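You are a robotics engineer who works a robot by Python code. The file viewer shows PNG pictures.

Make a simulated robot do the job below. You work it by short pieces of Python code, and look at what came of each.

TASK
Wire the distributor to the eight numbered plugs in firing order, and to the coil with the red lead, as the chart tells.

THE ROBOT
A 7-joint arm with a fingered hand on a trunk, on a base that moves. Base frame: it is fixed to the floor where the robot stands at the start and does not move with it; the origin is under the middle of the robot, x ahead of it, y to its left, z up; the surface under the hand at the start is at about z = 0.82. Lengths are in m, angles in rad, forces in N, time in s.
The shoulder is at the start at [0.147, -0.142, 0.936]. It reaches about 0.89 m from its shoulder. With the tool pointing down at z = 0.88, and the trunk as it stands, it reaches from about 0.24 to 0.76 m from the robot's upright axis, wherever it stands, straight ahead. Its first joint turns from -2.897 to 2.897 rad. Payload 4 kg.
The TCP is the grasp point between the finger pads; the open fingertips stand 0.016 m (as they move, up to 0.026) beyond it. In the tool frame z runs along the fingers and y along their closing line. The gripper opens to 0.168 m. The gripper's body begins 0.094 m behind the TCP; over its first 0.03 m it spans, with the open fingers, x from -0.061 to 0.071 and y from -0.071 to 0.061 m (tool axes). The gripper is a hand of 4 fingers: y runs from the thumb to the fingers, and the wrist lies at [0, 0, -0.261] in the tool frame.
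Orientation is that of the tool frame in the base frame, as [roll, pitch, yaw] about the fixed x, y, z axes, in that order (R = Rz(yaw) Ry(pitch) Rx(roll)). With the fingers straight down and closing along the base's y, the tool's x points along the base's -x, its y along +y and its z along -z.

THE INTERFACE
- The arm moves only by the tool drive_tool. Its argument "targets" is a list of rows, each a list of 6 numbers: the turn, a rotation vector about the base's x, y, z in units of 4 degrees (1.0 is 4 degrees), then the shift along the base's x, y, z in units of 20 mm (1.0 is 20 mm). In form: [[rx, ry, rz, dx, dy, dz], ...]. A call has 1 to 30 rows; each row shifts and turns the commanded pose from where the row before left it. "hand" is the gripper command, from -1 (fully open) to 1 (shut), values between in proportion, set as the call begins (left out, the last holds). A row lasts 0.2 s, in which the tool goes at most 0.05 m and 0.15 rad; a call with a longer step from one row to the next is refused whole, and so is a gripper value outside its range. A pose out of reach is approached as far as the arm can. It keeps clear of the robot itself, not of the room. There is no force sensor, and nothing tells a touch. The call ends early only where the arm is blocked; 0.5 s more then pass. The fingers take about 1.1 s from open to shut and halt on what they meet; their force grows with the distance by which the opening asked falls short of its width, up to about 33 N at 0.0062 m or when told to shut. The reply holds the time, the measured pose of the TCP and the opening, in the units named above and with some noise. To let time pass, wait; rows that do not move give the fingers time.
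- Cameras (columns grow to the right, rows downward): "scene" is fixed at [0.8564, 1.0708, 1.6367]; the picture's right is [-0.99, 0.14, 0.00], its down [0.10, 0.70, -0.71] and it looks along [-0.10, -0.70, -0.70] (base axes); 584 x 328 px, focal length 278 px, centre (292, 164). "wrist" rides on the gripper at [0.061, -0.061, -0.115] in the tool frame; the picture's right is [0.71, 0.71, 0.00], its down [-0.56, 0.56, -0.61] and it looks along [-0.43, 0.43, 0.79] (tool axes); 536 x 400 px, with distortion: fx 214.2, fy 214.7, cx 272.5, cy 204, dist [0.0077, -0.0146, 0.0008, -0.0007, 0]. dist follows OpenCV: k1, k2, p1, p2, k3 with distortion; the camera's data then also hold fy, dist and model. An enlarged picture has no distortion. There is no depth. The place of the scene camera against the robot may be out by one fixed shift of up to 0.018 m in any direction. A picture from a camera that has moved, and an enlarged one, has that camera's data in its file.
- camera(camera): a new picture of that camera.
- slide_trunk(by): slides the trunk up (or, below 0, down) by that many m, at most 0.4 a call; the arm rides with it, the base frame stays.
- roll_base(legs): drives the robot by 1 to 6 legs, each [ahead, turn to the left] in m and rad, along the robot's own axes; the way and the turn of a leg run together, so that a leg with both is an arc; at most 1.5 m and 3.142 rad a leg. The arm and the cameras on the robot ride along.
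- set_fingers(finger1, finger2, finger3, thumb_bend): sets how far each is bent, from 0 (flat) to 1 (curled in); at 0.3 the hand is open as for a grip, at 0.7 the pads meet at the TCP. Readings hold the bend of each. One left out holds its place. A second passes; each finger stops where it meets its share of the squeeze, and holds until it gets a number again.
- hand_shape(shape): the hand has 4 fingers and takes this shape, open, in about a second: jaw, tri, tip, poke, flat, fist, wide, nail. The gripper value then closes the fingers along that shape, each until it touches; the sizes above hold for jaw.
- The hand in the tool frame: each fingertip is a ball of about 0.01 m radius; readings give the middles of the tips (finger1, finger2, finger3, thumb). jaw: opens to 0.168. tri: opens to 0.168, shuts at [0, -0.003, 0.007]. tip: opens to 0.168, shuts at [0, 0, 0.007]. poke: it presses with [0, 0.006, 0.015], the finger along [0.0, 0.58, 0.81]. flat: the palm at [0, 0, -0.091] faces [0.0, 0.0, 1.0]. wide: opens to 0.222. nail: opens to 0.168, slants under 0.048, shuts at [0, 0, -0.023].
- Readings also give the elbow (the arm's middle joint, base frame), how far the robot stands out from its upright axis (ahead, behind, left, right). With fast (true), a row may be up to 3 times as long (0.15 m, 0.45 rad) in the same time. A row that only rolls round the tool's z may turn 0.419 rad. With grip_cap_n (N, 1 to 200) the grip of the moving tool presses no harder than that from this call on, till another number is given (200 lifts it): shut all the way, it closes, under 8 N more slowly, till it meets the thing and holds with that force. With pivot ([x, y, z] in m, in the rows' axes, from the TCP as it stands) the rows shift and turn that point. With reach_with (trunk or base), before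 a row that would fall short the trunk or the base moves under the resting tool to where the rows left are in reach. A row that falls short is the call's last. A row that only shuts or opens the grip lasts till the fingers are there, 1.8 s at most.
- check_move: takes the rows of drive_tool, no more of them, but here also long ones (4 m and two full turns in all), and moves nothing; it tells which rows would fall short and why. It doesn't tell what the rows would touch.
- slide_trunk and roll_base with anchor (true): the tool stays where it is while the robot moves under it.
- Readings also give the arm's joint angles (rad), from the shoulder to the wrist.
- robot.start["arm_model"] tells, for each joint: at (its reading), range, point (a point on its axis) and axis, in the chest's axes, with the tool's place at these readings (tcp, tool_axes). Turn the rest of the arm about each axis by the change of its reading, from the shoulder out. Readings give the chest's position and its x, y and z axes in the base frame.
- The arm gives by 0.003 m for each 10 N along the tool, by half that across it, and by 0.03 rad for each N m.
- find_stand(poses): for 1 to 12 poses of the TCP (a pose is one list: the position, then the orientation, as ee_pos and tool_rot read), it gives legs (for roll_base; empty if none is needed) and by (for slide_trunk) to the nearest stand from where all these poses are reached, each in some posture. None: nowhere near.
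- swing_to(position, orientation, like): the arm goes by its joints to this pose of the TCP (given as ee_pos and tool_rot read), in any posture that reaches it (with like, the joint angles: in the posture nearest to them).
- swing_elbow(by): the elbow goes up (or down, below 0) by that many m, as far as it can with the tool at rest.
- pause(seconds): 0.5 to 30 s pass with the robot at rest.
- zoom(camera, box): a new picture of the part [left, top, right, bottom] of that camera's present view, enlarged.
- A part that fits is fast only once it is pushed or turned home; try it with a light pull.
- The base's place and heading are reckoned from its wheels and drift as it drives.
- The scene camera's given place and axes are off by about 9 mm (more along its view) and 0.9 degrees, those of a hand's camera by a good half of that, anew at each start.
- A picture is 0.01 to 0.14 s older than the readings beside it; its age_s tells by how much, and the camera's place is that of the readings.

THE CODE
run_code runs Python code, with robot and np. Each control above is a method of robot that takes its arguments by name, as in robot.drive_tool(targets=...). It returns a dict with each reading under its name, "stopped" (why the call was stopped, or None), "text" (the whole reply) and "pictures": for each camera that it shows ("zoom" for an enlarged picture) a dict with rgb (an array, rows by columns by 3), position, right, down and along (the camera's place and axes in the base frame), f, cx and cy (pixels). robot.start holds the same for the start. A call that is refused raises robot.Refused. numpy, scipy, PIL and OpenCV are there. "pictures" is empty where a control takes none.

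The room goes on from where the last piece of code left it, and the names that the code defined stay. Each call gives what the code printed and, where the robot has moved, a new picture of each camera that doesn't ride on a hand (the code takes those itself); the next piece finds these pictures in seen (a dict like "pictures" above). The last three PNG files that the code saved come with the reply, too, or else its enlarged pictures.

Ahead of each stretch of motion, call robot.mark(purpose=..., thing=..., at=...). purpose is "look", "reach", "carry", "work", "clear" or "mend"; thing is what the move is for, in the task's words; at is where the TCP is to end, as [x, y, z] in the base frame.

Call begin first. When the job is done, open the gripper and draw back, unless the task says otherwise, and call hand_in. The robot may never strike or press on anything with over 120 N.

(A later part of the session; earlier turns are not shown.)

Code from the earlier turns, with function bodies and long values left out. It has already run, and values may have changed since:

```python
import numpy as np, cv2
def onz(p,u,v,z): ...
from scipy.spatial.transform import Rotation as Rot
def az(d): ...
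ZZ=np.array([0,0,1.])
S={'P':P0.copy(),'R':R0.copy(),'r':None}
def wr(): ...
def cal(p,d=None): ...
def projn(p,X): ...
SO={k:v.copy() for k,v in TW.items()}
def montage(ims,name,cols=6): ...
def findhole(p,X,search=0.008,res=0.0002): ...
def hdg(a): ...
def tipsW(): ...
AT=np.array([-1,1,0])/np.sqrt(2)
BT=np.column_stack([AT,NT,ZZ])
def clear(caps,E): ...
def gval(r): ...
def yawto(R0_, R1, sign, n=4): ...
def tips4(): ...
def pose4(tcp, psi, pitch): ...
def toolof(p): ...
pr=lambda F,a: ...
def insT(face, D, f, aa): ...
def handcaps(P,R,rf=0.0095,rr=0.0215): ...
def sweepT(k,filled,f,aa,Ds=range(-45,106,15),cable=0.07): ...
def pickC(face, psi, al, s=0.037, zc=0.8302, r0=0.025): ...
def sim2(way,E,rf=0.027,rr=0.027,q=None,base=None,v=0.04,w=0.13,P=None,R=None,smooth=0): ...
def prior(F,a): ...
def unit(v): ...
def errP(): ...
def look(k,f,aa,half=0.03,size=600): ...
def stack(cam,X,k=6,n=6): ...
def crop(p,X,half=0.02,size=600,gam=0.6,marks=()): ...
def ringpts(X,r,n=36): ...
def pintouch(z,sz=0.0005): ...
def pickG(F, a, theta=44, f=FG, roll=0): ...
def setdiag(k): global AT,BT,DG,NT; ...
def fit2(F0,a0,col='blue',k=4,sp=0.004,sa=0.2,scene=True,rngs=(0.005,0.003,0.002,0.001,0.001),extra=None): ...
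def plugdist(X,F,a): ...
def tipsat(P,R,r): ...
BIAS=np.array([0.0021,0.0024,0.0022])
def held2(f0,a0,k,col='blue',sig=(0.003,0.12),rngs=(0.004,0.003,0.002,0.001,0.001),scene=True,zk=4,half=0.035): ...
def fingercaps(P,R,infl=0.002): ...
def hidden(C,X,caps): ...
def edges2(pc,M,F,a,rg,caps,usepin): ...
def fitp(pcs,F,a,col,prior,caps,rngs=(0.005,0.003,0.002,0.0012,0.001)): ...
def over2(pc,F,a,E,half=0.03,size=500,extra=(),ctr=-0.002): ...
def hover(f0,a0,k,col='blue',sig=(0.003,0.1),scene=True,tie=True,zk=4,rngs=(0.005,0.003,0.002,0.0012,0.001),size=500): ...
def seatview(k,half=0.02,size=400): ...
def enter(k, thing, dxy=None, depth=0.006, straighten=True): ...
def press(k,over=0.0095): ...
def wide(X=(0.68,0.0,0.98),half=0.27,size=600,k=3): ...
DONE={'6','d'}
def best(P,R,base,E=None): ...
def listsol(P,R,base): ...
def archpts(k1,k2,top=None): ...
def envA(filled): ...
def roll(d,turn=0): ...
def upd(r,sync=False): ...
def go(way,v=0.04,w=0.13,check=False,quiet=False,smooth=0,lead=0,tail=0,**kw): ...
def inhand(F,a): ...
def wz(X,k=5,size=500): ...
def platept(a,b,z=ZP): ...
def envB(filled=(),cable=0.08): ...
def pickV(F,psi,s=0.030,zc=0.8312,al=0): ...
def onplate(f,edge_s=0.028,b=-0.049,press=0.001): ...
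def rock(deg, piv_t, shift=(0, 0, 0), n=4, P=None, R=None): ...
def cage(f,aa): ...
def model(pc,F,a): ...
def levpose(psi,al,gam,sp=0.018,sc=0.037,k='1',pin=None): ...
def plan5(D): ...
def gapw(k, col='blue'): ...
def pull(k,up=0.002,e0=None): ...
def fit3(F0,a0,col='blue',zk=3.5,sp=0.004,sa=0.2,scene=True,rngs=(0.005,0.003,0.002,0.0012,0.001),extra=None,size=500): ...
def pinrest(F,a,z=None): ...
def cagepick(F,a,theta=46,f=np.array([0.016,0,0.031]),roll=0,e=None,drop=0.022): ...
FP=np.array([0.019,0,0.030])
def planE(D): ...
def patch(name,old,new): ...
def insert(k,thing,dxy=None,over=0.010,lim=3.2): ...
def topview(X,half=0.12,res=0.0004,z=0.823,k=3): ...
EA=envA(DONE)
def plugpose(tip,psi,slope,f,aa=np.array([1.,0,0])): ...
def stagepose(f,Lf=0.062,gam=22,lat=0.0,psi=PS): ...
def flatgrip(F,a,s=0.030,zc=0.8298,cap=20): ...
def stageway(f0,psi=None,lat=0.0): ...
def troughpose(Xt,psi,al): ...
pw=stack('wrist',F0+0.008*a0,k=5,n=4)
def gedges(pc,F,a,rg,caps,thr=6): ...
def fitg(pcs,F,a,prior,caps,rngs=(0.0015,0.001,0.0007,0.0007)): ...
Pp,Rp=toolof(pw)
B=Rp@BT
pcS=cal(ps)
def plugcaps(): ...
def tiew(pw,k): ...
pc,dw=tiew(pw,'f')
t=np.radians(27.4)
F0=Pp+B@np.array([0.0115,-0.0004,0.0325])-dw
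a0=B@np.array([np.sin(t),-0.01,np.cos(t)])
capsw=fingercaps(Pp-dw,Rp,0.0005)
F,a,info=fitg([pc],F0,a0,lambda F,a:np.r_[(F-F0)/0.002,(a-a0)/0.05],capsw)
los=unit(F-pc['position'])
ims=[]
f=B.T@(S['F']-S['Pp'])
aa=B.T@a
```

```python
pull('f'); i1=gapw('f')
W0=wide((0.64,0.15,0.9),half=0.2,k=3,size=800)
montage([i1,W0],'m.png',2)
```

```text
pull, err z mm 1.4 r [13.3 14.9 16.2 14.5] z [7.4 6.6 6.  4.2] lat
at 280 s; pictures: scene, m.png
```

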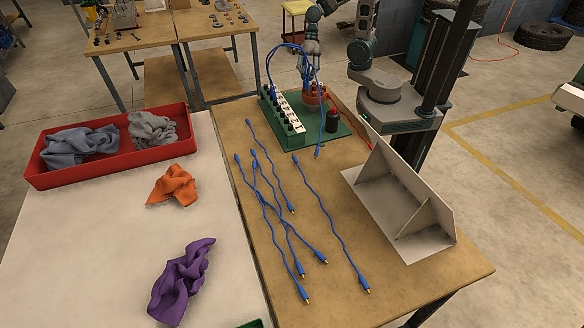

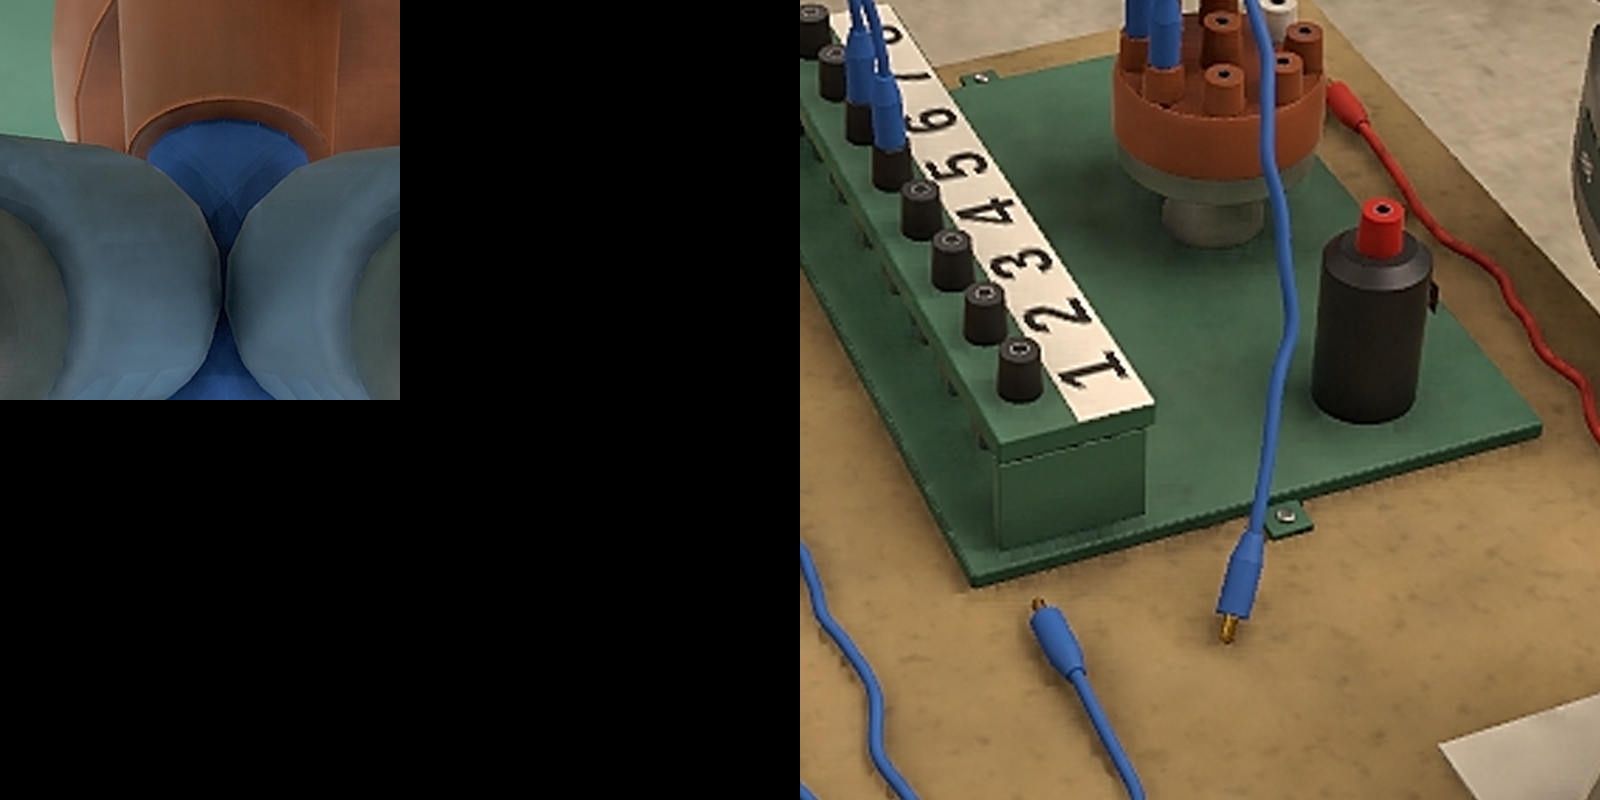

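```python
p=stack('wrist',SO['f']+[0,0,0.004],k=6,n=4); pc=cal(p)
d=np.array([-0.0018,0.0035,0])
mk=list(ringpts(SO['f']+d,0.0102,60))+list(ringpts(SO['f']+d,0.0085,60))
montage([crop(p,SO['f']+d,half=0.014,size=900,gam=0.7,marks=mk)],'m.png')
print(unit(SO['f']-pc['position']))
```

```text
[ 0.3483  0.7277 -0.5909]
at 280 s; pictures: m.png
```

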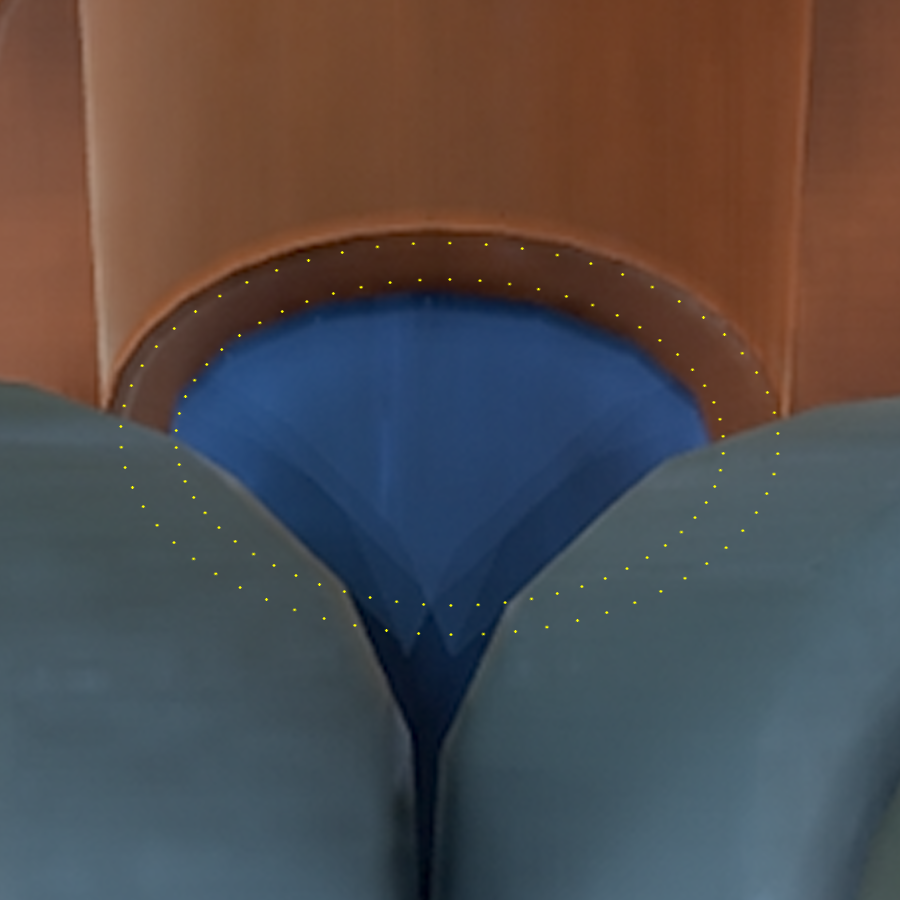

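```python
DONE.add('f'); EA=envA(DONE)
def release(thing,r=0.027,back=0.05,up=0.025):
    zt=S['R'][:,2]; h=unit(zt*[1,1,0]); P0=S['P']
    way=[(P0+[0,0,0.012]-0.006*h,S['R'],0.008),(P0+[0,0,up*0.8]-back*0.5*h,S['R'],0.014),(P0+[0,0,up+0.015]-back*h,S['R'],0.022)]
    robot.mark(purpose='clear',thing=thing,at=list(map(float,way[-1][0])))
    go(way,lead=2,hand=gval(r),smooth=1)
release('blue lead plug in distributor tower f')
montage([wide((0.64,0.05,1.0),half=0.25,k=2.5,size=800),wr()['rgb']],'m.png',2)
```

```text
t 283.1 pos [ 0.5849 -0.1856  1.0335] err mm [2.3 3.  3.7] deg [-0.09 -0.14  0.18] q [ 1.15 -0.27 -0.08  2.21 -0.98  1.06 -1.98] base [0.2085 0.0005 0.0025 1.105 ] bend [0.62, 0.62, 0.62, 0.62]
at 283 s; pictures: scene, m.png
```

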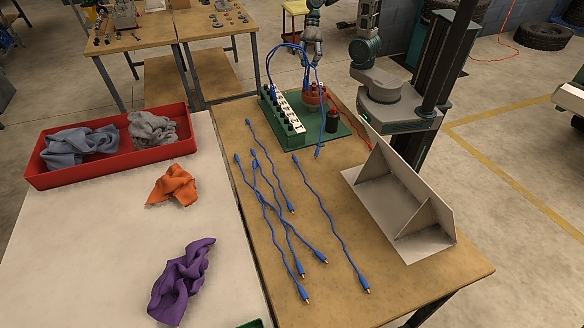

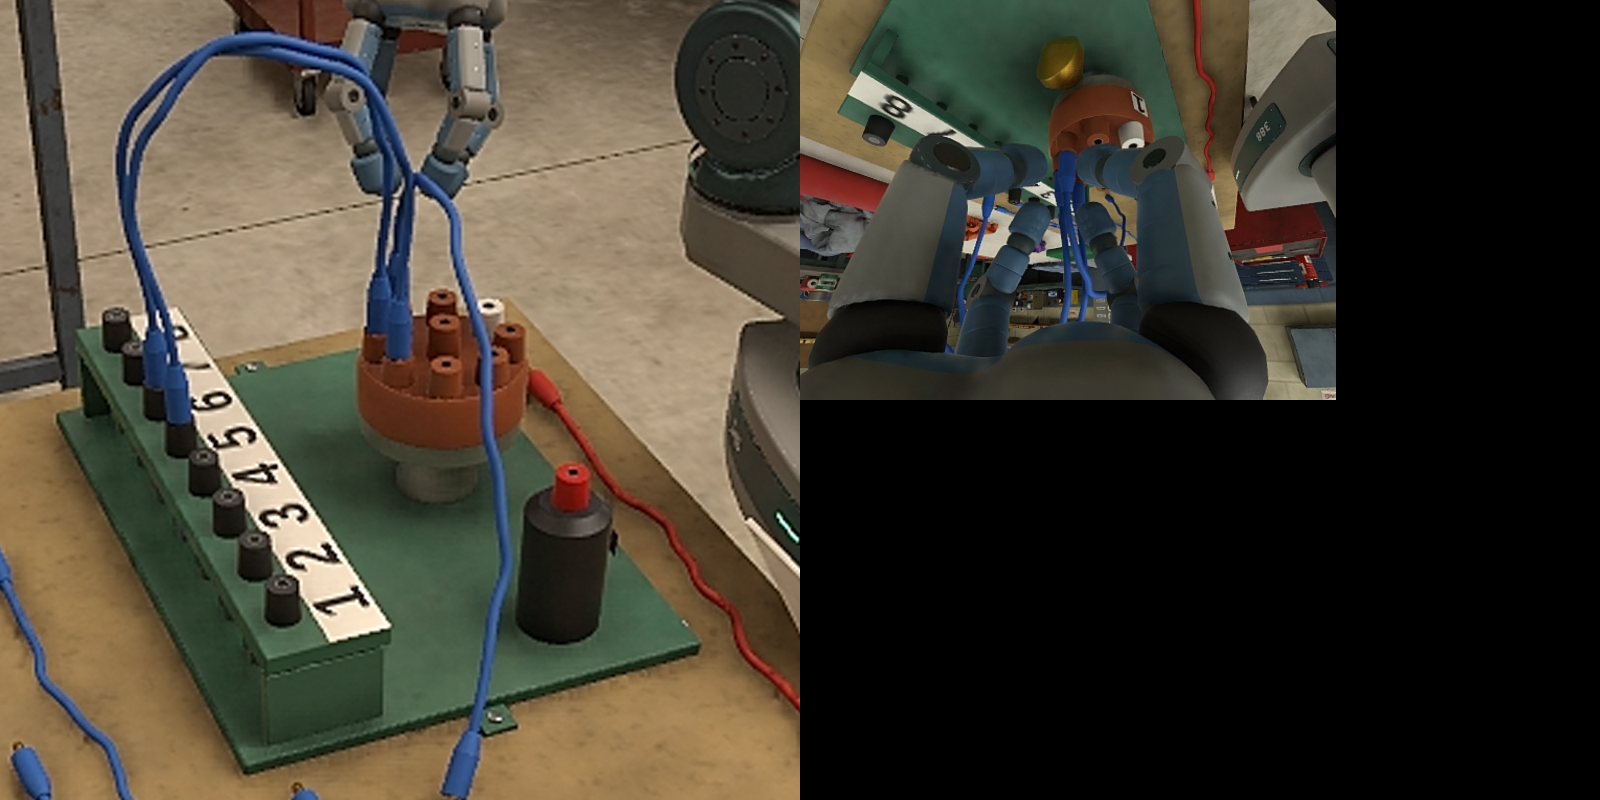

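```python
def cropinv(p,X,half,size,uv):
    pc=cal(p); ppm=pc['f']/((X-pc['position'])@pc['along']); c=projn(pc,X); s=size/(2*half*ppm); return (np.array(uv,float)-size/2)/s+c
X=np.array([0.64,0.22,0.83]); p=stack('scene',X,n=4); montage([crop(p,X,half=0.06,size=800,gam=0.8)],'m.png')
```

```text
at 283 s; pictures: m.png
```

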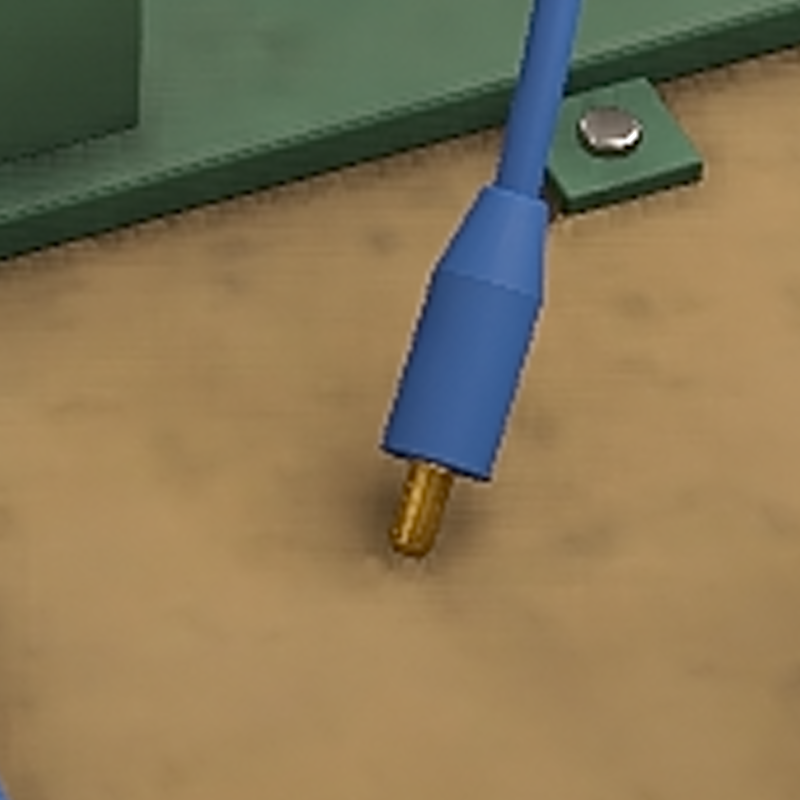

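```python
def scenefit(p,X,half,size,uvF,uvB,slope,col='blue'):
    pc=cal(p); s=np.radians(slope); zF=0.8194+max(0.0085*np.cos(s),0.0153*np.sin(s)+0.002*np.cos(s))
    F0=onz(pc,*cropinv(p,X,half,size,uvF),zF); Bk=onz(pc,*cropinv(p,X,half,size,uvB),zF+0.0431*np.sin(s)); a0=unit(F0-Bk)
    F,a,info,_=fitp([pc],F0,a0,col,lambda F,a:np.r_[(F-F0)/0.005,(a-a0)/0.2,pinrest(F,a)],[],(0.002,0.0015,0.001,0.001))
    print('F',F,'heading %.1f slope %.1f'%(hdg(a),-np.degrees(np.arcsin(a[2]))),info); return F,a,over2(pc,F,a,None,half=0.04,size=500,ctr=-0.015)
F2,a2,im=scenefit(p,X,0.06,800,(436,463),(518,195),46); montage([im],'m.png')
Pk,Rk=pickG(F2,a2,42,f=FP); print(Pk,'tilt',np.degrees(np.arccos(-Rk[2,2])),hdg(Rk[:,2]),listsol(Pk,Rk,S['base']),clear(handcaps(Pk,Rk,0.028,0.028),EA))
for D in (20,30,40,50,60,70,80,90,100,110):
    Pj,Rj=insT(SO['7'],D,FP,np.array([np.sin(0.7),0,np.cos(0.7)])); print(D,clear(handcaps(Pj,Rj,0.016,0.016),EA),clear(handcaps(Pj,Rj,0.026,0.026),EA),listsol(Pj,Rj,S['base']))
```

```text
F [0.6383 0.236  0.8315] heading 56.9 slope 44.9 [(124, 0.17)]
[0.627  0.2188 0.8604] tilt 3.1104253819379246 56.94221509847814 -1.8:0.66 -1.6:0.57 -1.4:0.42 -1.2:0.29 -1.0:0.18 -0.8:0.10 -0.6:0.06 -0.4:0.07 -0.2:0.12 -0.0:0.21 0.2:0.32 0.4:0.46 0.6:0.62 0.8:0.61 1.0:0.44 1.2:0.27 1.4:0.11 (0.011165903283602448, 'prox2', 'plate')
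20 (0.0048370891362992385, 'prox2', 'P6') (-0.001191394490160048, 'prox2', 'archd') -1.2:0.12 -1.0:0.29 -0.8:0.46 -0.6:0.62 -0.4:0.62 -0.2:0.46 -0.0:0.33 0.2:0.24 0.4:0.18 0.6:0.16 0.8:0.19 1.0:0.26 1.2:0.37 1.4:0.50 1.6:0.65 1.8:0.78 2.0:0.59 2.2:0.41
30 (0.008805253625600895, 'dist2', 'P6') (0.002416577593249465, 'dist2', 'P6') -1.0:0.26 -0.8:0.40 -0.6:0.48 -0.4:0.54 -0.2:0.59 -0.0:0.47 0.2:0.37 0.4:0.30 0.6:0.27 0.8:0.30 1.0:0.36 1.2:0.46 1.4:0.59 1.6:0.75 1.8:0.86 2.0:0.67 2.2:0.49
40 (0.011044707659325827, 'tipt', 't7') (0.006756336845855958, 'dist2', 'P6') -0.6:0.28 -0.4:0.40 -0.2:0.48 -0.0:0.54 0.2:0.51 0.4:0.44 0.6:0.41 0.8:0.42 1.0:0.48 1.2:0.59 1.4:0.72 1.6:0.79 1.8:0.78 2.0:0.73 2.2:0.55
50 (0.011044707659325827, 'tip1', 't7') (0.008223197304549876, 'tip2', 'P6') -0.4:0.17 -0.2:0.33 -0.0:0.43 0.2:0.49 0.4:0.54 0.6:0.56 0.8:0.57 1.0:0.63 1.2:0.65 1.4:0.66 1.6:0.64 1.8:0.59 2.0:0.46
60 (0.01114447854543105, 'tip1', 't7') (0.009092328225124902, 'tip2', 'P6') -0.2:0.08 -0.0:0.27 0.2:0.37 0.4:0.44 0.6:0.48 0.8:0.51 1.0:0.52 1.2:0.53 1.4:0.51 1.6:0.45 1.8:0.21
70 (0.01104470765932582, 'tipt', 't7') (0.010921565554552835, 'tipt', 't8') 0.2:0.19 0.4:0.29 0.6:0.35 0.8:0.38 1.0:0.38 1.2:0.35 1.4:0.27
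80 (0.011044707659325824, 'tip1', 't7') (0.011505450131001977, 'tip1', 't7') 0.4:0.04 0.6:0.14 0.8:0.17 1.0:0.13
90 (0.011144478545431085, 'tip1', 't7') (0.011633435652922255, 'tip1', 't7') 
100 (0.011044707659325824, 'tipt', 't7') (0.011505450131001984, 'tipt', 't7') 
110 (0.011044707659325827, 'tip1', 't7') (0.011505450131001946, 'tip1', 't7')
at 283 s; pictures: m.png
```

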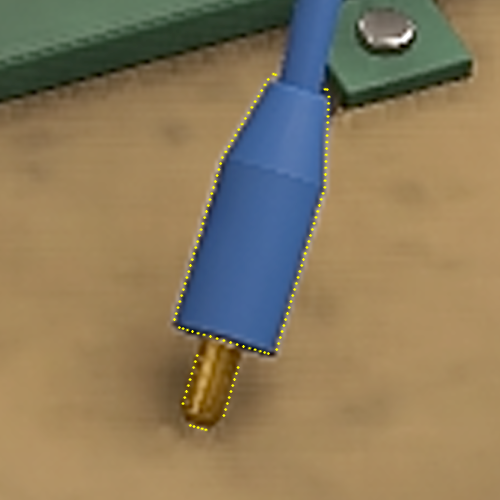

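```python
def poly(pts,step=0.008):
    pts=np.array(pts,float); d=np.r_[0,np.cumsum(np.linalg.norm(np.diff(pts,axis=0),axis=1))]; s=np.arange(0,d[-1],step); return np.column_stack([np.interp(s,d,pts[:,k]) for k in range(3)])
def withc(E,pts,nm='loose'): return np.concatenate([E[0],pts]),E[1]+[nm]*len(pts)
cabD=poly([(0.604,-0.139,1.0),(0.602,-0.13,1.04),(0.595,-0.1,1.065),(0.585,-0.05,1.06),(0.58,0.02,1.03),(0.585,0.1,0.97),(0.6,0.17,0.9)])
Pk,Rk=pickG(F2,a2,43,f=FP)
Rs=yawto(S['R'],Rk,-1,n=10)
way=[(np.array([0.545,-0.175,1.085]),Rs[0],0.035),(np.array([0.515,-0.09,1.12]),Rs[2],0.04),(np.array([0.52,0.02,1.11]),Rs[4],0.04),(np.array([0.56,0.13,1.06]),Rs[6],0.04),(np.array([0.615,0.21,0.98]),Rs[8],0.04),(Pk-BIAS+[0,0,0.065],Rk,0.03),(Pk-BIAS+[0,0,0.04],Rk,0.02)]
E2=withc(EA,cabD)
for i in range(1,len(way)+1): sim2(way[:i],E2,rf=0.028,rr=0.028)
go(way,check=True,smooth=1,w=0.145)
```

```text
rows 3 unreached 0 margin 0.26 skel 0.495 arm (0.135, 'link1', 'cap') hand (0.0227, 'tip3', 'Pf', array([ 0.579, -0.188,  1.034])) q [ 1.23 -0.23 -0.39  2.28 -1.2   1.13 -1.49]
rows 8 unreached 0 margin 0.18 skel 0.439 arm (0.115, 'link1', 'cap') hand (0.0226, 'tip3', 'Pf', array([ 0.579, -0.187,  1.035])) q [ 1.03 -0.39 -0.89  2.32 -1.29  1.31 -0.3 ]
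rows 13 unreached 0 margin 0.18 skel 0.316 arm (0.05, 'link1', 'ta') hand (0.0226, 'tip3', 'Pf', array([ 0.579, -0.187,  1.035])) q [ 0.09  0.06 -1.06  2.37 -1.    1.64  0.54]
rows 19 unreached 8 margin 0.00 skel 0.218 arm (0.046, 'link1', 'tcoil') hand (0.0226, 'tip3', 'Pf', array([ 0.579, -0.187,  1.035])) q [-0.56  1.76 -1.11  2.56 -1.47  1.46  0.63]
rows 24 unreached 18 margin 0.00 skel 0.161 arm (0.046, 'link1', 'tcoil') hand (0.0226, 'tip3', 'Pf', array([ 0.579, -0.187,  1.035])) q [-0.68  2.18 -1.38  2.57 -1.47  1.36  1.01]
rows 26 unreached 23 margin 0.00 skel 0.158 arm (0.046, 'link1', 'tcoil') hand (0.0226, 'tip3', 'Pf', array([ 0.579, -0.187,  1.035])) q [-0.23  1.39 -1.08  2.57 -1.47  1.38  2.61]
rows 27 unreached 16 margin 0.00 skel 0.146 arm (0.046, 'link1', 'tcoil') hand (0.0226, 'tip3', 'Pf', array([ 0.579, -0.187,  1.035])) q [-0.93  0.65  0.09  2.39 -0.03  0.63  1.66]
26 would fall short: row 11 (row 11: joint 2 at its end (1 is at the shoulder); short by 0.022 m and 0.14 rad; another posture of the arm reaches the last pose; with reach_with the robot looks for a place from which the rows are in reach)
fingertips at the last pose, as now bent (base frame): [[0.654, 0.226, 0.895], [0.633, 0.195, 0.894], [0.601, 0.214, 0.894], [0.622, 0.245, 0.895]]
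at 283 s; pictures: scene
```

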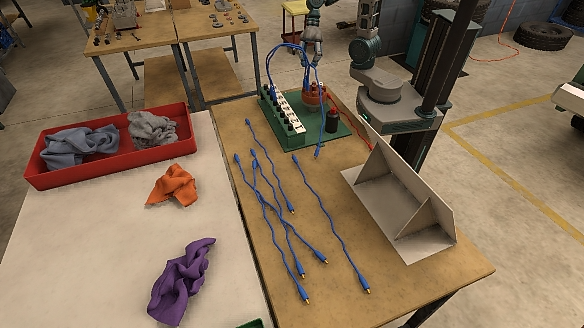

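```python
def ori(psi,tilt=0,toward=0):
    # hand heading psi; fingers tilted by 'tilt' toward azimuth 'toward'
    R=pickV(np.zeros(3),psi,al=0)[1]; ax=np.cross(-ZZ,az(toward)); return Rot.from_rotvec(ax*np.radians(tilt)).as_matrix()@R
def deori(R):
    zt=R[:,2]; tilt=np.degrees(np.arccos(-zt[2])); to=hdg(zt); ax=np.cross(-ZZ,az(to)); R0=Rot.from_rotvec(-ax*np.radians(tilt)).as_matrix()@R; return round(hdg(R0@AT),1),round(tilt,1),round(to,1)
print(deori(S['R']),deori(Rk))
way=[(np.array([0.555,-0.18,1.085]),ori(238,16,80),0.035),(np.array([0.525,-0.10,1.115]),ori(205,5,120),0.04),(np.array([0.525,0.01,1.11]),ori(165,3,180),0.04),(np.array([0.56,0.12,1.07]),ori(125,0),0.04),(np.array([0.615,0.205,0.99]),ori(85,0),0.04),(Pk-BIAS+[0,0,0.065],Rk,0.03),(Pk-BIAS+[0,0,0.04],Rk,0.02)]
for i in range(1,len(way)+1): sim2(way[:i],E2,rf=0.028,rr=0.028)
go(way,check=True,smooth=1,w=0.145)
```

```text
(np.float64(247.6), np.float64(28.1), np.float64(70.3)) (np.float64(56.9), np.float64(2.1), np.float64(56.9))
rows 3 unreached 0 margin 0.34 skel 0.486 arm (0.122, 'link1', 'cap') hand (0.0226, 'tip3', 'Pf', array([ 0.58 , -0.188,  1.035])) q [ 1.08 -0.27 -0.26  2.11 -1.13  1.32 -1.51]
rows 7 unreached 0 margin 0.08 skel 0.447 arm (0.096, 'link1', 'cap') hand (0.0225, 'tip3', 'Pf', array([ 0.579, -0.188,  1.036])) q [ 0.89 -0.47 -0.45  2.1  -1.39  1.52 -0.25]
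rows 13 unreached 0 margin 0.08 skel 0.334 arm (0.056, 'link1', 'ta') hand (0.0225, 'tip3', 'Pf', array([ 0.579, -0.188,  1.036])) q [ 0.52 -0.69 -0.54  2.17 -1.13  1.56  0.78]
rows 18 unreached 0 margin 0.08 skel 0.221 arm (0.046, 'link1', 'tcoil') hand (0.0225, 'tip3', 'Pf', array([ 0.579, -0.188,  1.036])) q [-0.25 -0.28 -0.68  2.38  0.    1.44  0.71]
rows 24 unreached 0 margin 0.08 skel 0.151 arm (0.046, 'link1', 'tcoil') hand (0.0225, 'tip3', 'Pf', array([ 0.579, -0.188,  1.036])) q [-0.51 -0.04 -0.24  2.36 -0.    1.03  1.42]
rows 27 unreached 0 margin 0.08 skel 0.15 arm (0.046, 'link1', 'tcoil') hand (0.0225, 'tip3', 'Pf', array([ 0.579, -0.188,  1.036])) q [-0.58  0.09 -0.06  2.45 -0.02  0.72  1.87]
rows 28 unreached 0 margin 0.08 skel 0.15 arm (0.046, 'link1', 'tcoil') hand (0.0225, 'tip3', 'Pf', array([ 0.58 , -0.188,  1.036])) q [-0.58  0.09  0.02  2.47 -0.02  0.61  1.87]
27 every row is in reach
fingertips at the last pose, as now bent (base frame): [[0.654, 0.225, 0.895], [0.633, 0.194, 0.894], [0.602, 0.214, 0.894], [0.622, 0.245, 0.895]]
at 283 s; pictures: scene
```

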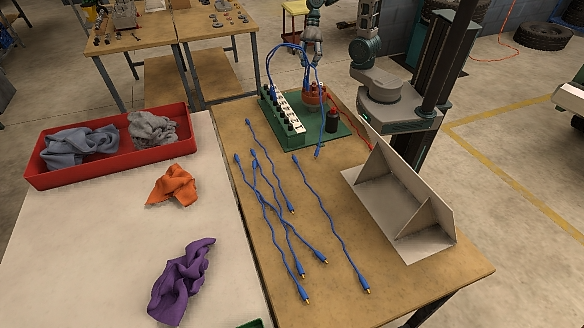

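```python
bestw=None
for t1,o1,t2,o2 in ((16,80,5,120),(18,60,10,30),(18,50,12,10),(20,60,8,60)):
    w_=[(np.array([0.555,-0.18,1.08]),ori(238,t1,o1),0.035),(np.array([0.53,-0.10,1.11]),ori(205,t2,o2),0.04)]+way[2:]
    sim2(w_,E2,rf=0.028,rr=0.028,smooth=1)
```

```text
rows 28 unreached 0 margin 0.09 skel 0.15 arm (0.046, 'link1', 'tcoil') hand (0.0221, 'tip3', 'Pf', array([ 0.578, -0.187,  1.038])) q [-0.58  0.08  0.02  2.47 -0.02  0.61  1.87]
rows 28 unreached 0 margin 0.09 skel 0.15 arm (0.046, 'link1', 'tcoil') hand (0.0222, 'tip3', 'Pf', array([ 0.577, -0.187,  1.04 ])) q [-0.48 -0.09  0.02  2.47 -0.02  0.61  1.94]
rows 28 unreached 0 margin 0.12 skel 0.15 arm (0.046, 'link1', 'tcoil') hand (0.0223, 'tip3', 'Pf', array([ 0.577, -0.187,  1.039])) q [-0.31 -0.37  0.04  2.45 -0.01  0.61  2.05]
rows 28 unreached 0 margin 0.09 skel 0.15 arm (0.046, 'link1', 'tcoil') hand (0.0223, 'tip3', 'Pf', array([ 0.577, -0.187,  1.041])) q [-0.54  0.02  0.02  2.48 -0.02  0.61  1.9 ]
at 283 s; pictures: none, as the robot has not moved
```

```python
w_=[(np.array([0.555,-0.18,1.08]),ori(238,18,50),0.035),(np.array([0.53,-0.10,1.11]),ori(205,12,10),0.04)]+way[2:]
robot.mark(purpose='reach',thing="blue lead's free plug, for numbered plug 7",at=list(map(float,Pk)))
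go(w_,smooth=1,w=0.145,hand=gval(0.028))
F2,a2,ims=fit3(F2,a2,extra=pinrest); montage(ims,'m.png',2)
```

```text
t 289.0 pos [0.6288 0.22   0.9007] err mm [3.6 3.2 2.2] deg [0.16 0.21 0.11] q [-0.26 -0.45  0.06  2.41 -0.02  0.63  2.08] base [ 0.2097 -0.0012  0.0025  1.1053] bend [0.61, 0.62, 0.61, 0.62]
F [0.6381 0.2356 0.8312] heading 57.8 slope 41.6 cone z 0.8577 [(108, 0.07), (106, 0.21)]
at 289 s; pictures: scene, m.png
```

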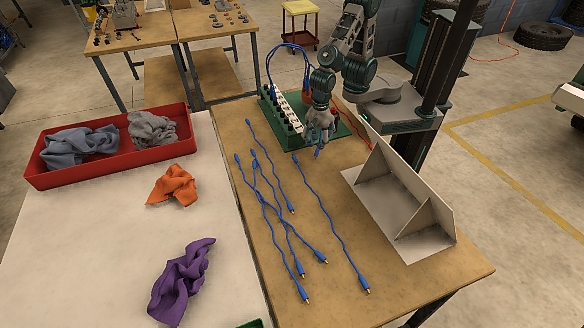

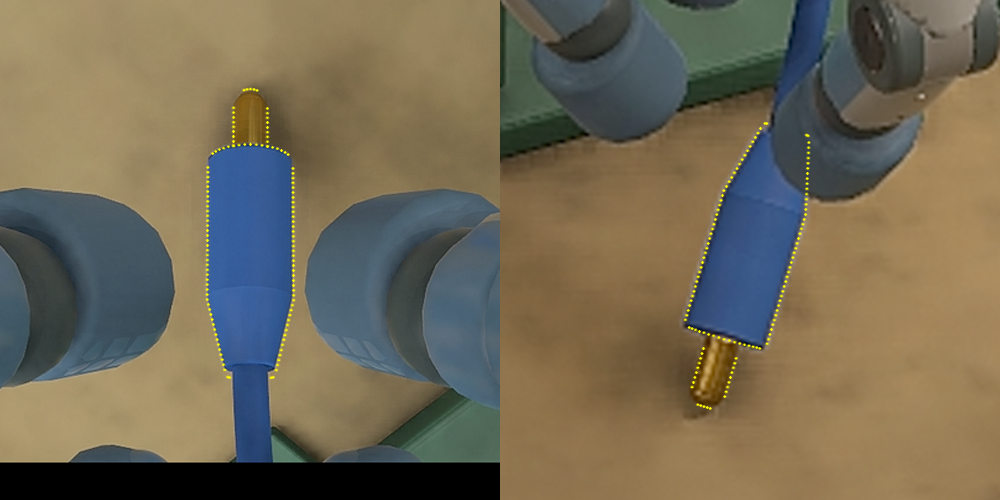

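```python
f,aa=cagepick(F2,a2,theta=45,f=FP)
f,aa,ims=hover(f,aa,None,sig=(0.003,0.08),scene=True); cage(f,aa); montage(ims,'m.png',2)
```

```text
tilt 3.4 rear tips z [np.float64(0.8523), np.float64(0.8523)] (0.010330252810465627, 'prox2', 'plate')
resid [ 0.8 -0.2 -0.2]

face [18.9 -0.2 33. ] skew 0.1 theta 42.7 [(91, 0.05), (75, 0.24)] r [26.6 27.3 27.4 26.7] z [6.6 7.6 7.3 6.6] lat 
front s 19.3 off -18.0 lat 18.7; rear s 44.8 off 10.9 lat 19.2;
at 290 s; pictures: scene, m.png
```

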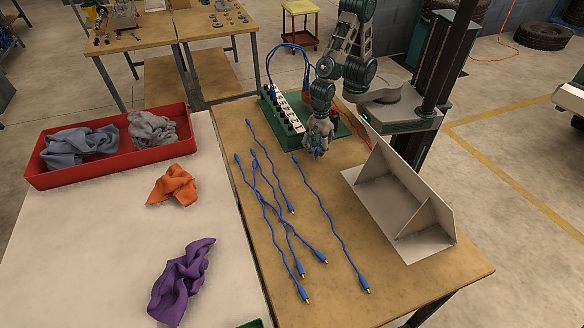

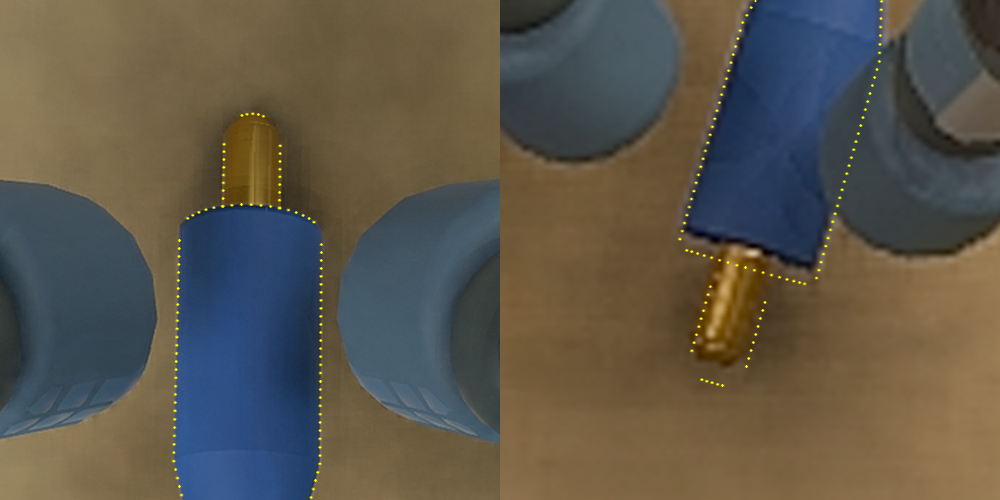

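```python
def closecage(f,aa,col='blue',cap=15):
    go([(S['P']+[0,0,-0.0005],S['R'],0.002)],hand=1.0,grip_cap_n=cap,tail=4,quiet=True)
    f,aa,ims=hover(f,aa,None,col=col,sig=(0.002,0.08),scene=False); cage(f,aa); return f,aa,ims
f,aa,ims=closecage(f,aa); montage(ims,'m.png',2)
Pi,Ri=insT(SO['7']+[0,0,0.0235],60,f,aa); print(Pi,deori(Ri),deori(S['R']))
```

```text
face [19.   0.2 33.4] skew -2.6 theta 39.5 [(38, 0.05)] r [16.3 15.9 14.6 14.8] z [6.9 5.6 7.4 6.5] lat 
front s 25.8 off -10.6 lat 11.3; rear s 39.6 off 5.9 lat 10.8; 
[ 0.7881 -0.1696  0.9907] (np.float64(235.9), np.float64(39.5), np.float64(60.0)) (np.float64(57.8), np.float64(3.4), np.float64(57.8))
at 292 s; pictures: scene, m.png
```

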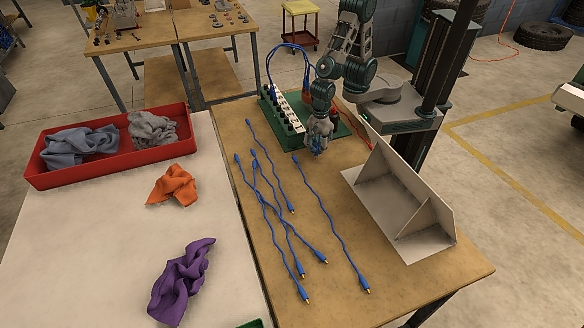

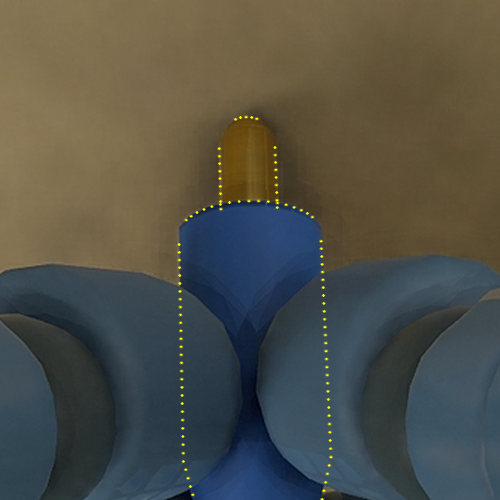

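```python
Pi,Ri=insT(SO['7']+[0,0,0.0235],60,f,aa)
way=[(S['P']+[0,0,0.04],S['R'],0.02),(np.array([0.605,0.19,0.99]),ori(72,0),0.04),(np.array([0.56,0.11,1.07]),ori(100,0),0.04),(np.array([0.527,0.01,1.11]),ori(135,3,0),0.04),(np.array([0.525,-0.11,1.115]),ori(175,12,0),0.04),
(np.array([0.57,-0.23,1.10]),ori(215,22,30),0.04),(np.array([0.68,-0.26,1.07]),ori(232,32,50),0.04),(Pi+[-0.015,-0.03,0.035],Ri,0.035),(Pi-BIAS+[0,0,0.002],Ri,0.015)]
for i in range(2,len(way)+1): sim2(way[:i],EA,rf=0.016,rr=0.016)
go(way,check=True,smooth=1,w=0.14)
```

```text
rows 3 unreached 0 margin 0.08 skel 0.152 arm (0.046, 'link1', 'tcoil') hand (0.0166, 'prox2', 'plate', array([0.623, 0.215, 0.867])) q [-0.2  -0.54 -0.25  2.36 -0.    1.03  1.84]
rows 7 unreached 0 margin 0.08 skel 0.152 arm (0.046, 'link1', 'tcoil') hand (0.0166, 'prox2', 'plate', array([0.623, 0.215, 0.867])) q [ 0.   -0.73 -0.61  2.34 -0.    1.41  1.34]
rows 12 unreached 0 margin 0.08 skel 0.152 arm (0.046, 'link1', 'tcoil') hand (0.0166, 'prox2', 'plate', array([0.623, 0.215, 0.867])) q [ 0.72 -1.76 -0.57  2.18  0.6   1.49  0.45]
rows 17 unreached 0 margin 0.08 skel 0.152 arm (0.046, 'link1', 'tcoil') hand (0.0166, 'prox2', 'plate', array([0.623, 0.215, 0.867])) q [ 1.25 -1.8  -0.63  2.22  0.52  1.35 -0.66]
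rows 23 unreached 0 margin 0.08 skel 0.152 arm (0.046, 'link1', 'tcoil') hand (0.0166, 'prox2', 'plate', array([0.623, 0.215, 0.867])) q [ 1.64 -0.96 -0.21  2.02 -0.78  1.05 -1.33]
rows 26 unreached 0 margin 0.08 skel 0.152 arm (0.046, 'link1', 'tcoil') hand (0.0166, 'prox2', 'plate', array([0.623, 0.215, 0.867])) q [ 1.5  -0.74  0.33  1.59 -1.11  0.94 -1.44]
rows 27 unreached 0 margin 0.08 skel 0.152 arm (0.046, 'link1', 'tcoil') hand (0.0166, 'prox2', 'plate', array([0.623, 0.215, 0.867])) q [ 1.28 -0.66  0.59  1.44 -1.15  0.8  -1.4 ]
rows 29 unreached 0 margin 0.08 skel 0.152 arm (0.046, 'link1', 'tcoil') hand (0.0166, 'prox2', 'plate', array([0.623, 0.215, 0.867])) q [ 1.29 -0.76  0.62  1.53 -0.99  0.71 -1.51]
33 every row is in reach
fingertips at the last pose, as now bent (base frame): [[0.764, -0.189, 1.01], [0.773, -0.176, 1.025], [0.791, -0.187, 1.022], [0.782, -0.201, 1.01]]
at 292 s; pictures: scene
```

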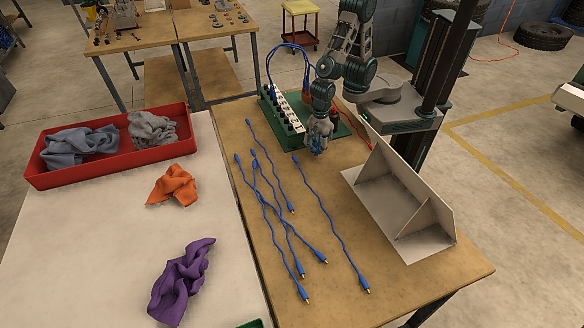

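```python
robot.mark(purpose='carry',thing='blue lead plug to numbered plug 7',at=list(map(float,Pi)))
go(way[:7],smooth=1,w=0.14)
f,aa,ims=hover(f,aa,None,sig=(0.002,0.1),scene=False); cage(f,aa)
montage([wide((0.68,-0.1,1.08),half=0.25,k=3,size=700),wr()['rgb']]+ims,'m.png',3)
```

```text
t 298.1 pos [ 0.6805 -0.2578  1.0746] err mm [0.5 2.2 4.6] deg [-0.45  0.21  0.37] q [ 1.48 -0.73  0.33  1.57 -1.13  0.95 -1.42] base [ 0.2092 -0.0013  0.0025  1.1055] bend [0.67, 0.67, 0.68, 0.67]

face [16.3  0.7 34.5] skew -2.0 theta 33.3 [(42, 0.05)] r [14.2 15.9 14.6 14.1] z [5.9 5.6 7.4 6.2] lat 
front s 27.2 off -10.2 lat 10.1; rear s 38.2 off 7.3 lat 10.8;
at 298 s; pictures: scene
```

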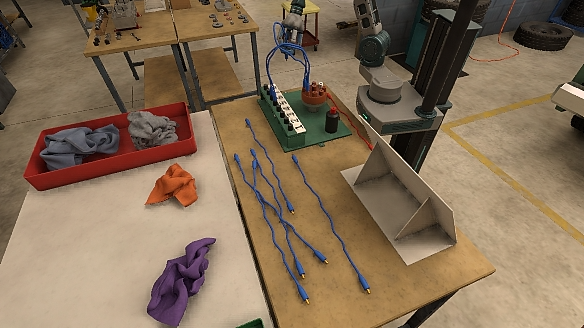

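```python
montage([wide((0.68,-0.1,1.08),half=0.25,k=3,size=700),wr()['rgb']],'m.png',2)
```

```text
at 298 s; pictures: m.png
```

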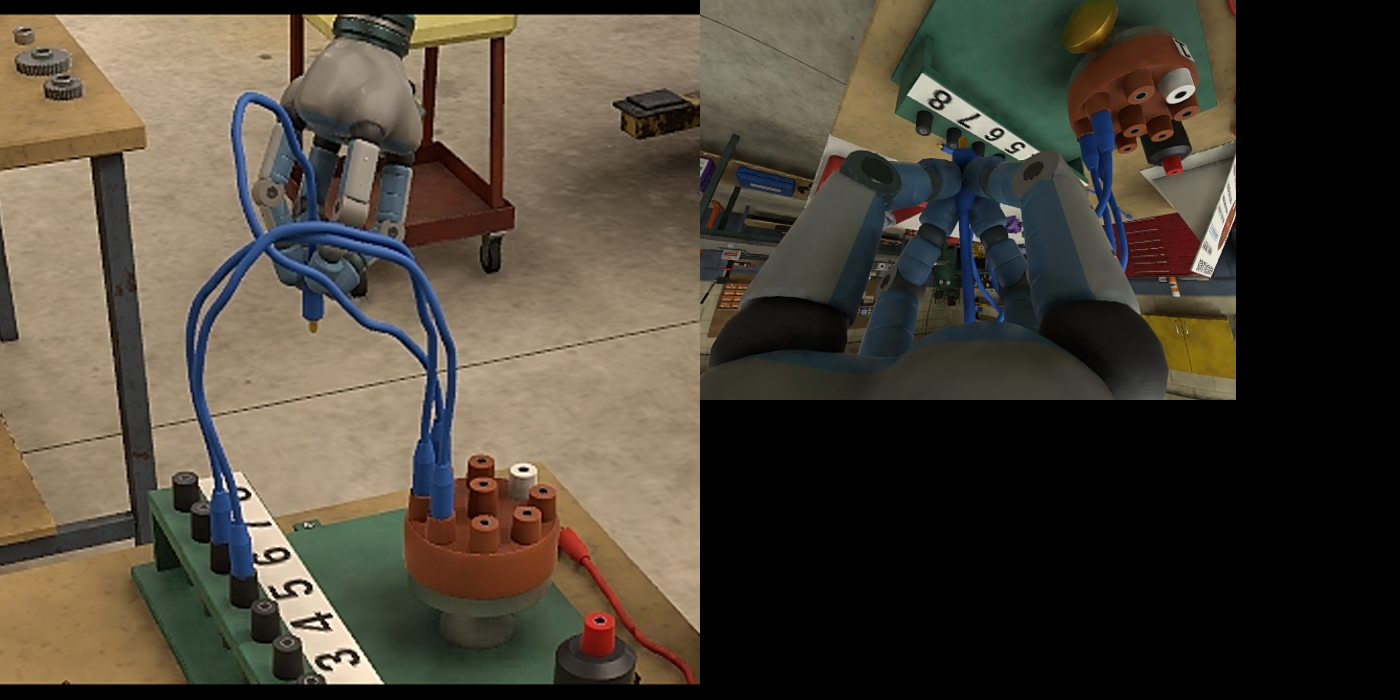

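```python
def hover2(f,aa,k,col='blue',sp=0.0015,scene=True):
    # wrist picture tied to the hole; depth from the cage (equal give of front and rear pads), checked in the scene view
    B=S['Rm']@BT; pw=stack('wrist',S['Pm']+B@(f+0.008*aa),k=4,n=2); Pp,Rp=toolof(pw); B=Rp@BT
    pc,dw=tiew(pw,k); Pp=Pp-dw; caps=fingercaps(Pp,Rp,0.0005); bestf=None
    for dth in (0,-4,-8,4):
        Q=Rot.from_rotvec([0,np.radians(dth),0]).as_matrix(); c=np.array([0,0,0.0065]); f0=c+Q@(f-c); F0=Pp+B@f0; a0=B@(Q@aa)
        F,a,info=fitg([pc],F0,a0,lambda F,a:np.r_[(F-F0)/sp,(a-a0)/0.08],caps,rngs=(0.002,0.0012,0.0007,0.0007))
        sc=info[0][0]/(info[0][1]+0.05)
        if bestf is None or sc>bestf[0]: bestf=(sc,F,a,info)
    _,F,a,info=bestf; los=unit(F-pc['position']); T=np.array(S['r']['fingertips'])@BT
    def pen(F):
        f_=B.T@(F-Pp); a_=B.T@a; d=f_-T; s=d@a_; dist=np.linalg.norm(d-s[:,None]*a_,axis=1); rad=np.interp(s,[0,0.028,0.043,0.044],[0.0085,0.0085,0.00475,0.0033]); p_=rad+0.0095-dist
        return p_[T[:,0]>0].mean()-p_[T[:,0]<0].mean()
    ls=np.linspace(-0.006,0.006,61); dl=ls[np.argmin([abs(pen(F+l*los)) for l in ls])]; F=F+dl*los
    S['F'],S['a'],S['Pp'],S['los']=F,a,Pp,los; f=B.T@(F-Pp); aa=B.T@a
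    print('dl %.1f'%(dl*1000),'face',np.round(f*1000,1),'theta %.1f skew %.1f'%(np.degrees(np.arctan2(aa[0],aa[2])),np.degrees(np.arcsin(aa[1]))),info,tips4()[:48]); cage(f,aa)
    print('tip-hole',np.round((F+0.0155*a-SO[k])*1000,1),'lean',np.round(np.degrees(a[:2]),1),'los',los)
    ims=[over2(pc,F,a,None,half=0.028,size=500,extra=[SO[k]],ctr=0.008)]
    if scene: ims.append(over2(cal(stack('scene',F,n=3)),F,a,None,half=0.028,size=500,extra=[SO[k]],ctr=0.008))
    return f,aa,ims
t=np.radians(32); f=np.array([0.0158,0.0005,0.0345]); aa=unit([np.sin(t),-0.02,np.cos(t)])
Pi,Ri=insT(SO['7']+[0,0,0.0235],60,f,aa)
go([(Pi+[-0.015,-0.03,0.035],Ri,0.035),(Pi-BIAS+[0,0,0.001],Ri,0.014)],smooth=1,w=0.12)
f,aa,ims=hover2(f,aa,'7'); montage(ims,'m.png',2)
```

```text
t 300.4 pos [ 0.7883 -0.1672  0.9919] err mm [1.8 3.  2.5] deg [-0.37 -0.18  0.07] q [ 1.26 -0.81  0.56  1.51 -0.87  0.81 -1.52] base [ 0.2095 -0.0015  0.0025  1.1055] bend [0.67, 0.67, 0.68, 0.67]
wrist hole off [-0.8  3.   0. ] 86
dl 5.6 face [11.3  0.7 42.2] theta 20.6 skew -2.5 [(37, 0.05)] r [14.2 15.9 14.6 13.7] z [5.9 5.6 7.4 5.7] lat 
front s 34.6 off -11.5 lat 9.9; rear s 41.1 off 8.0 lat 10.8; 
tip-hole [6.7 6.3 6.4] lean [7.2 8.6] los [ 0.4752  0.6888 -0.5475]
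at 300 s; pictures: scene, m.png
```

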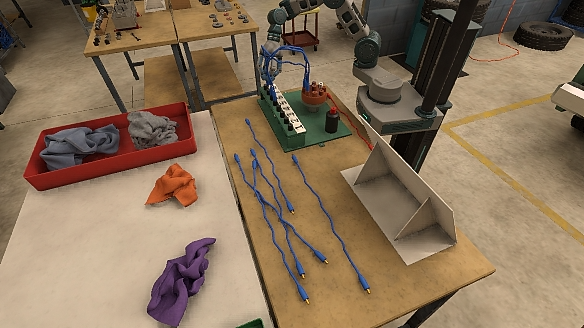

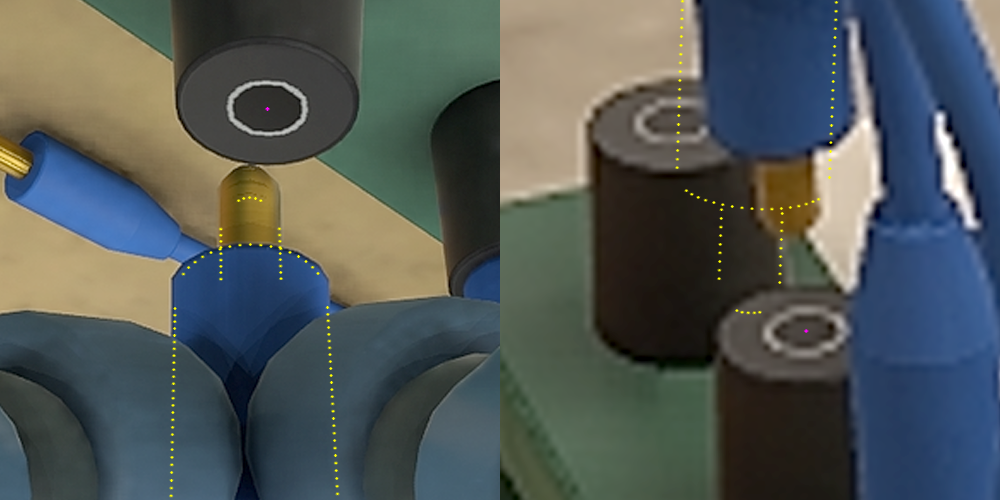

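```python
t=np.radians(33); f=np.array([0.016,0.0005,0.0345]); aa=unit([np.sin(t),-0.02,np.cos(t)])
f,aa,ims=hover(f,aa,'7'); cage(f,aa); montage(ims,'m.png',2)
m=model(cal(wr()),S['F'],S['a']); print(m[2])
```

```text
wrist hole off [-0.8  3. ] sc 77; scene hole off [ 0.1 -0. ] sc 48; 
face [17.7 -1.3 33.9] skew -1.8 theta 32.7 [(39, 0.1), (67, 0.17)] r [14.2 15.9 14.6 13.7] z [5.9 5.6 7.4 5.7] lat 
tip-hole [ 0.6 -2.7  9.7] lean [ 0.2 -1.3]
front s 27.9 off -8.6 lat 9.9; rear s 38.4 off 9.1 lat 10.8; 
[ 0  0  0  0  0  0  0  0  0  0  0  0  0  0  0  0  0  0  1  1  1  1  1  1  1  1  1  1  1  1  1  1  1  1  1  1  1  1  1  1  1  1  1  1  1  1  1  1  1  1  1  1  1
  1  1  1  1  1  1  1  1  1  1  1  1  1  1  1  1  1  1  1  1  1  1  1  1  1  1  1  1  1  1  1  1  1  1  1  1  1  1  1  1  1  1  1  1  1  1  1  1  1  1  1  1  1
  1  1  1  1  1  1  1  1  1  1  1  1  1  2  2  2  2  2 -1 -1 -1 -1]
at 300 s; pictures: m.png
```

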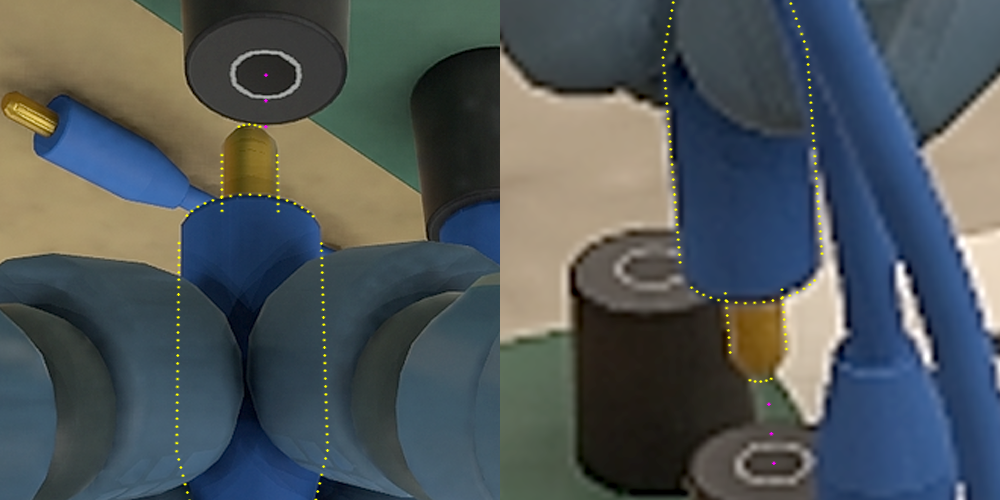

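```python
insert('7','blue lead plug onto numbered plug 7')
```

```text
entered, extra give mm 1.5 r [14.2 15.9 14.6 13.7] z [5.9 5.6 7.4 5.7] lat 
pressed, give mm 8.5 xy [1.6 1.9] r [14.2 15.9 14.6 12.2] z [5.9 5.6 7.4 5.3] lat
at 304 s; pictures: scene, m.png
```

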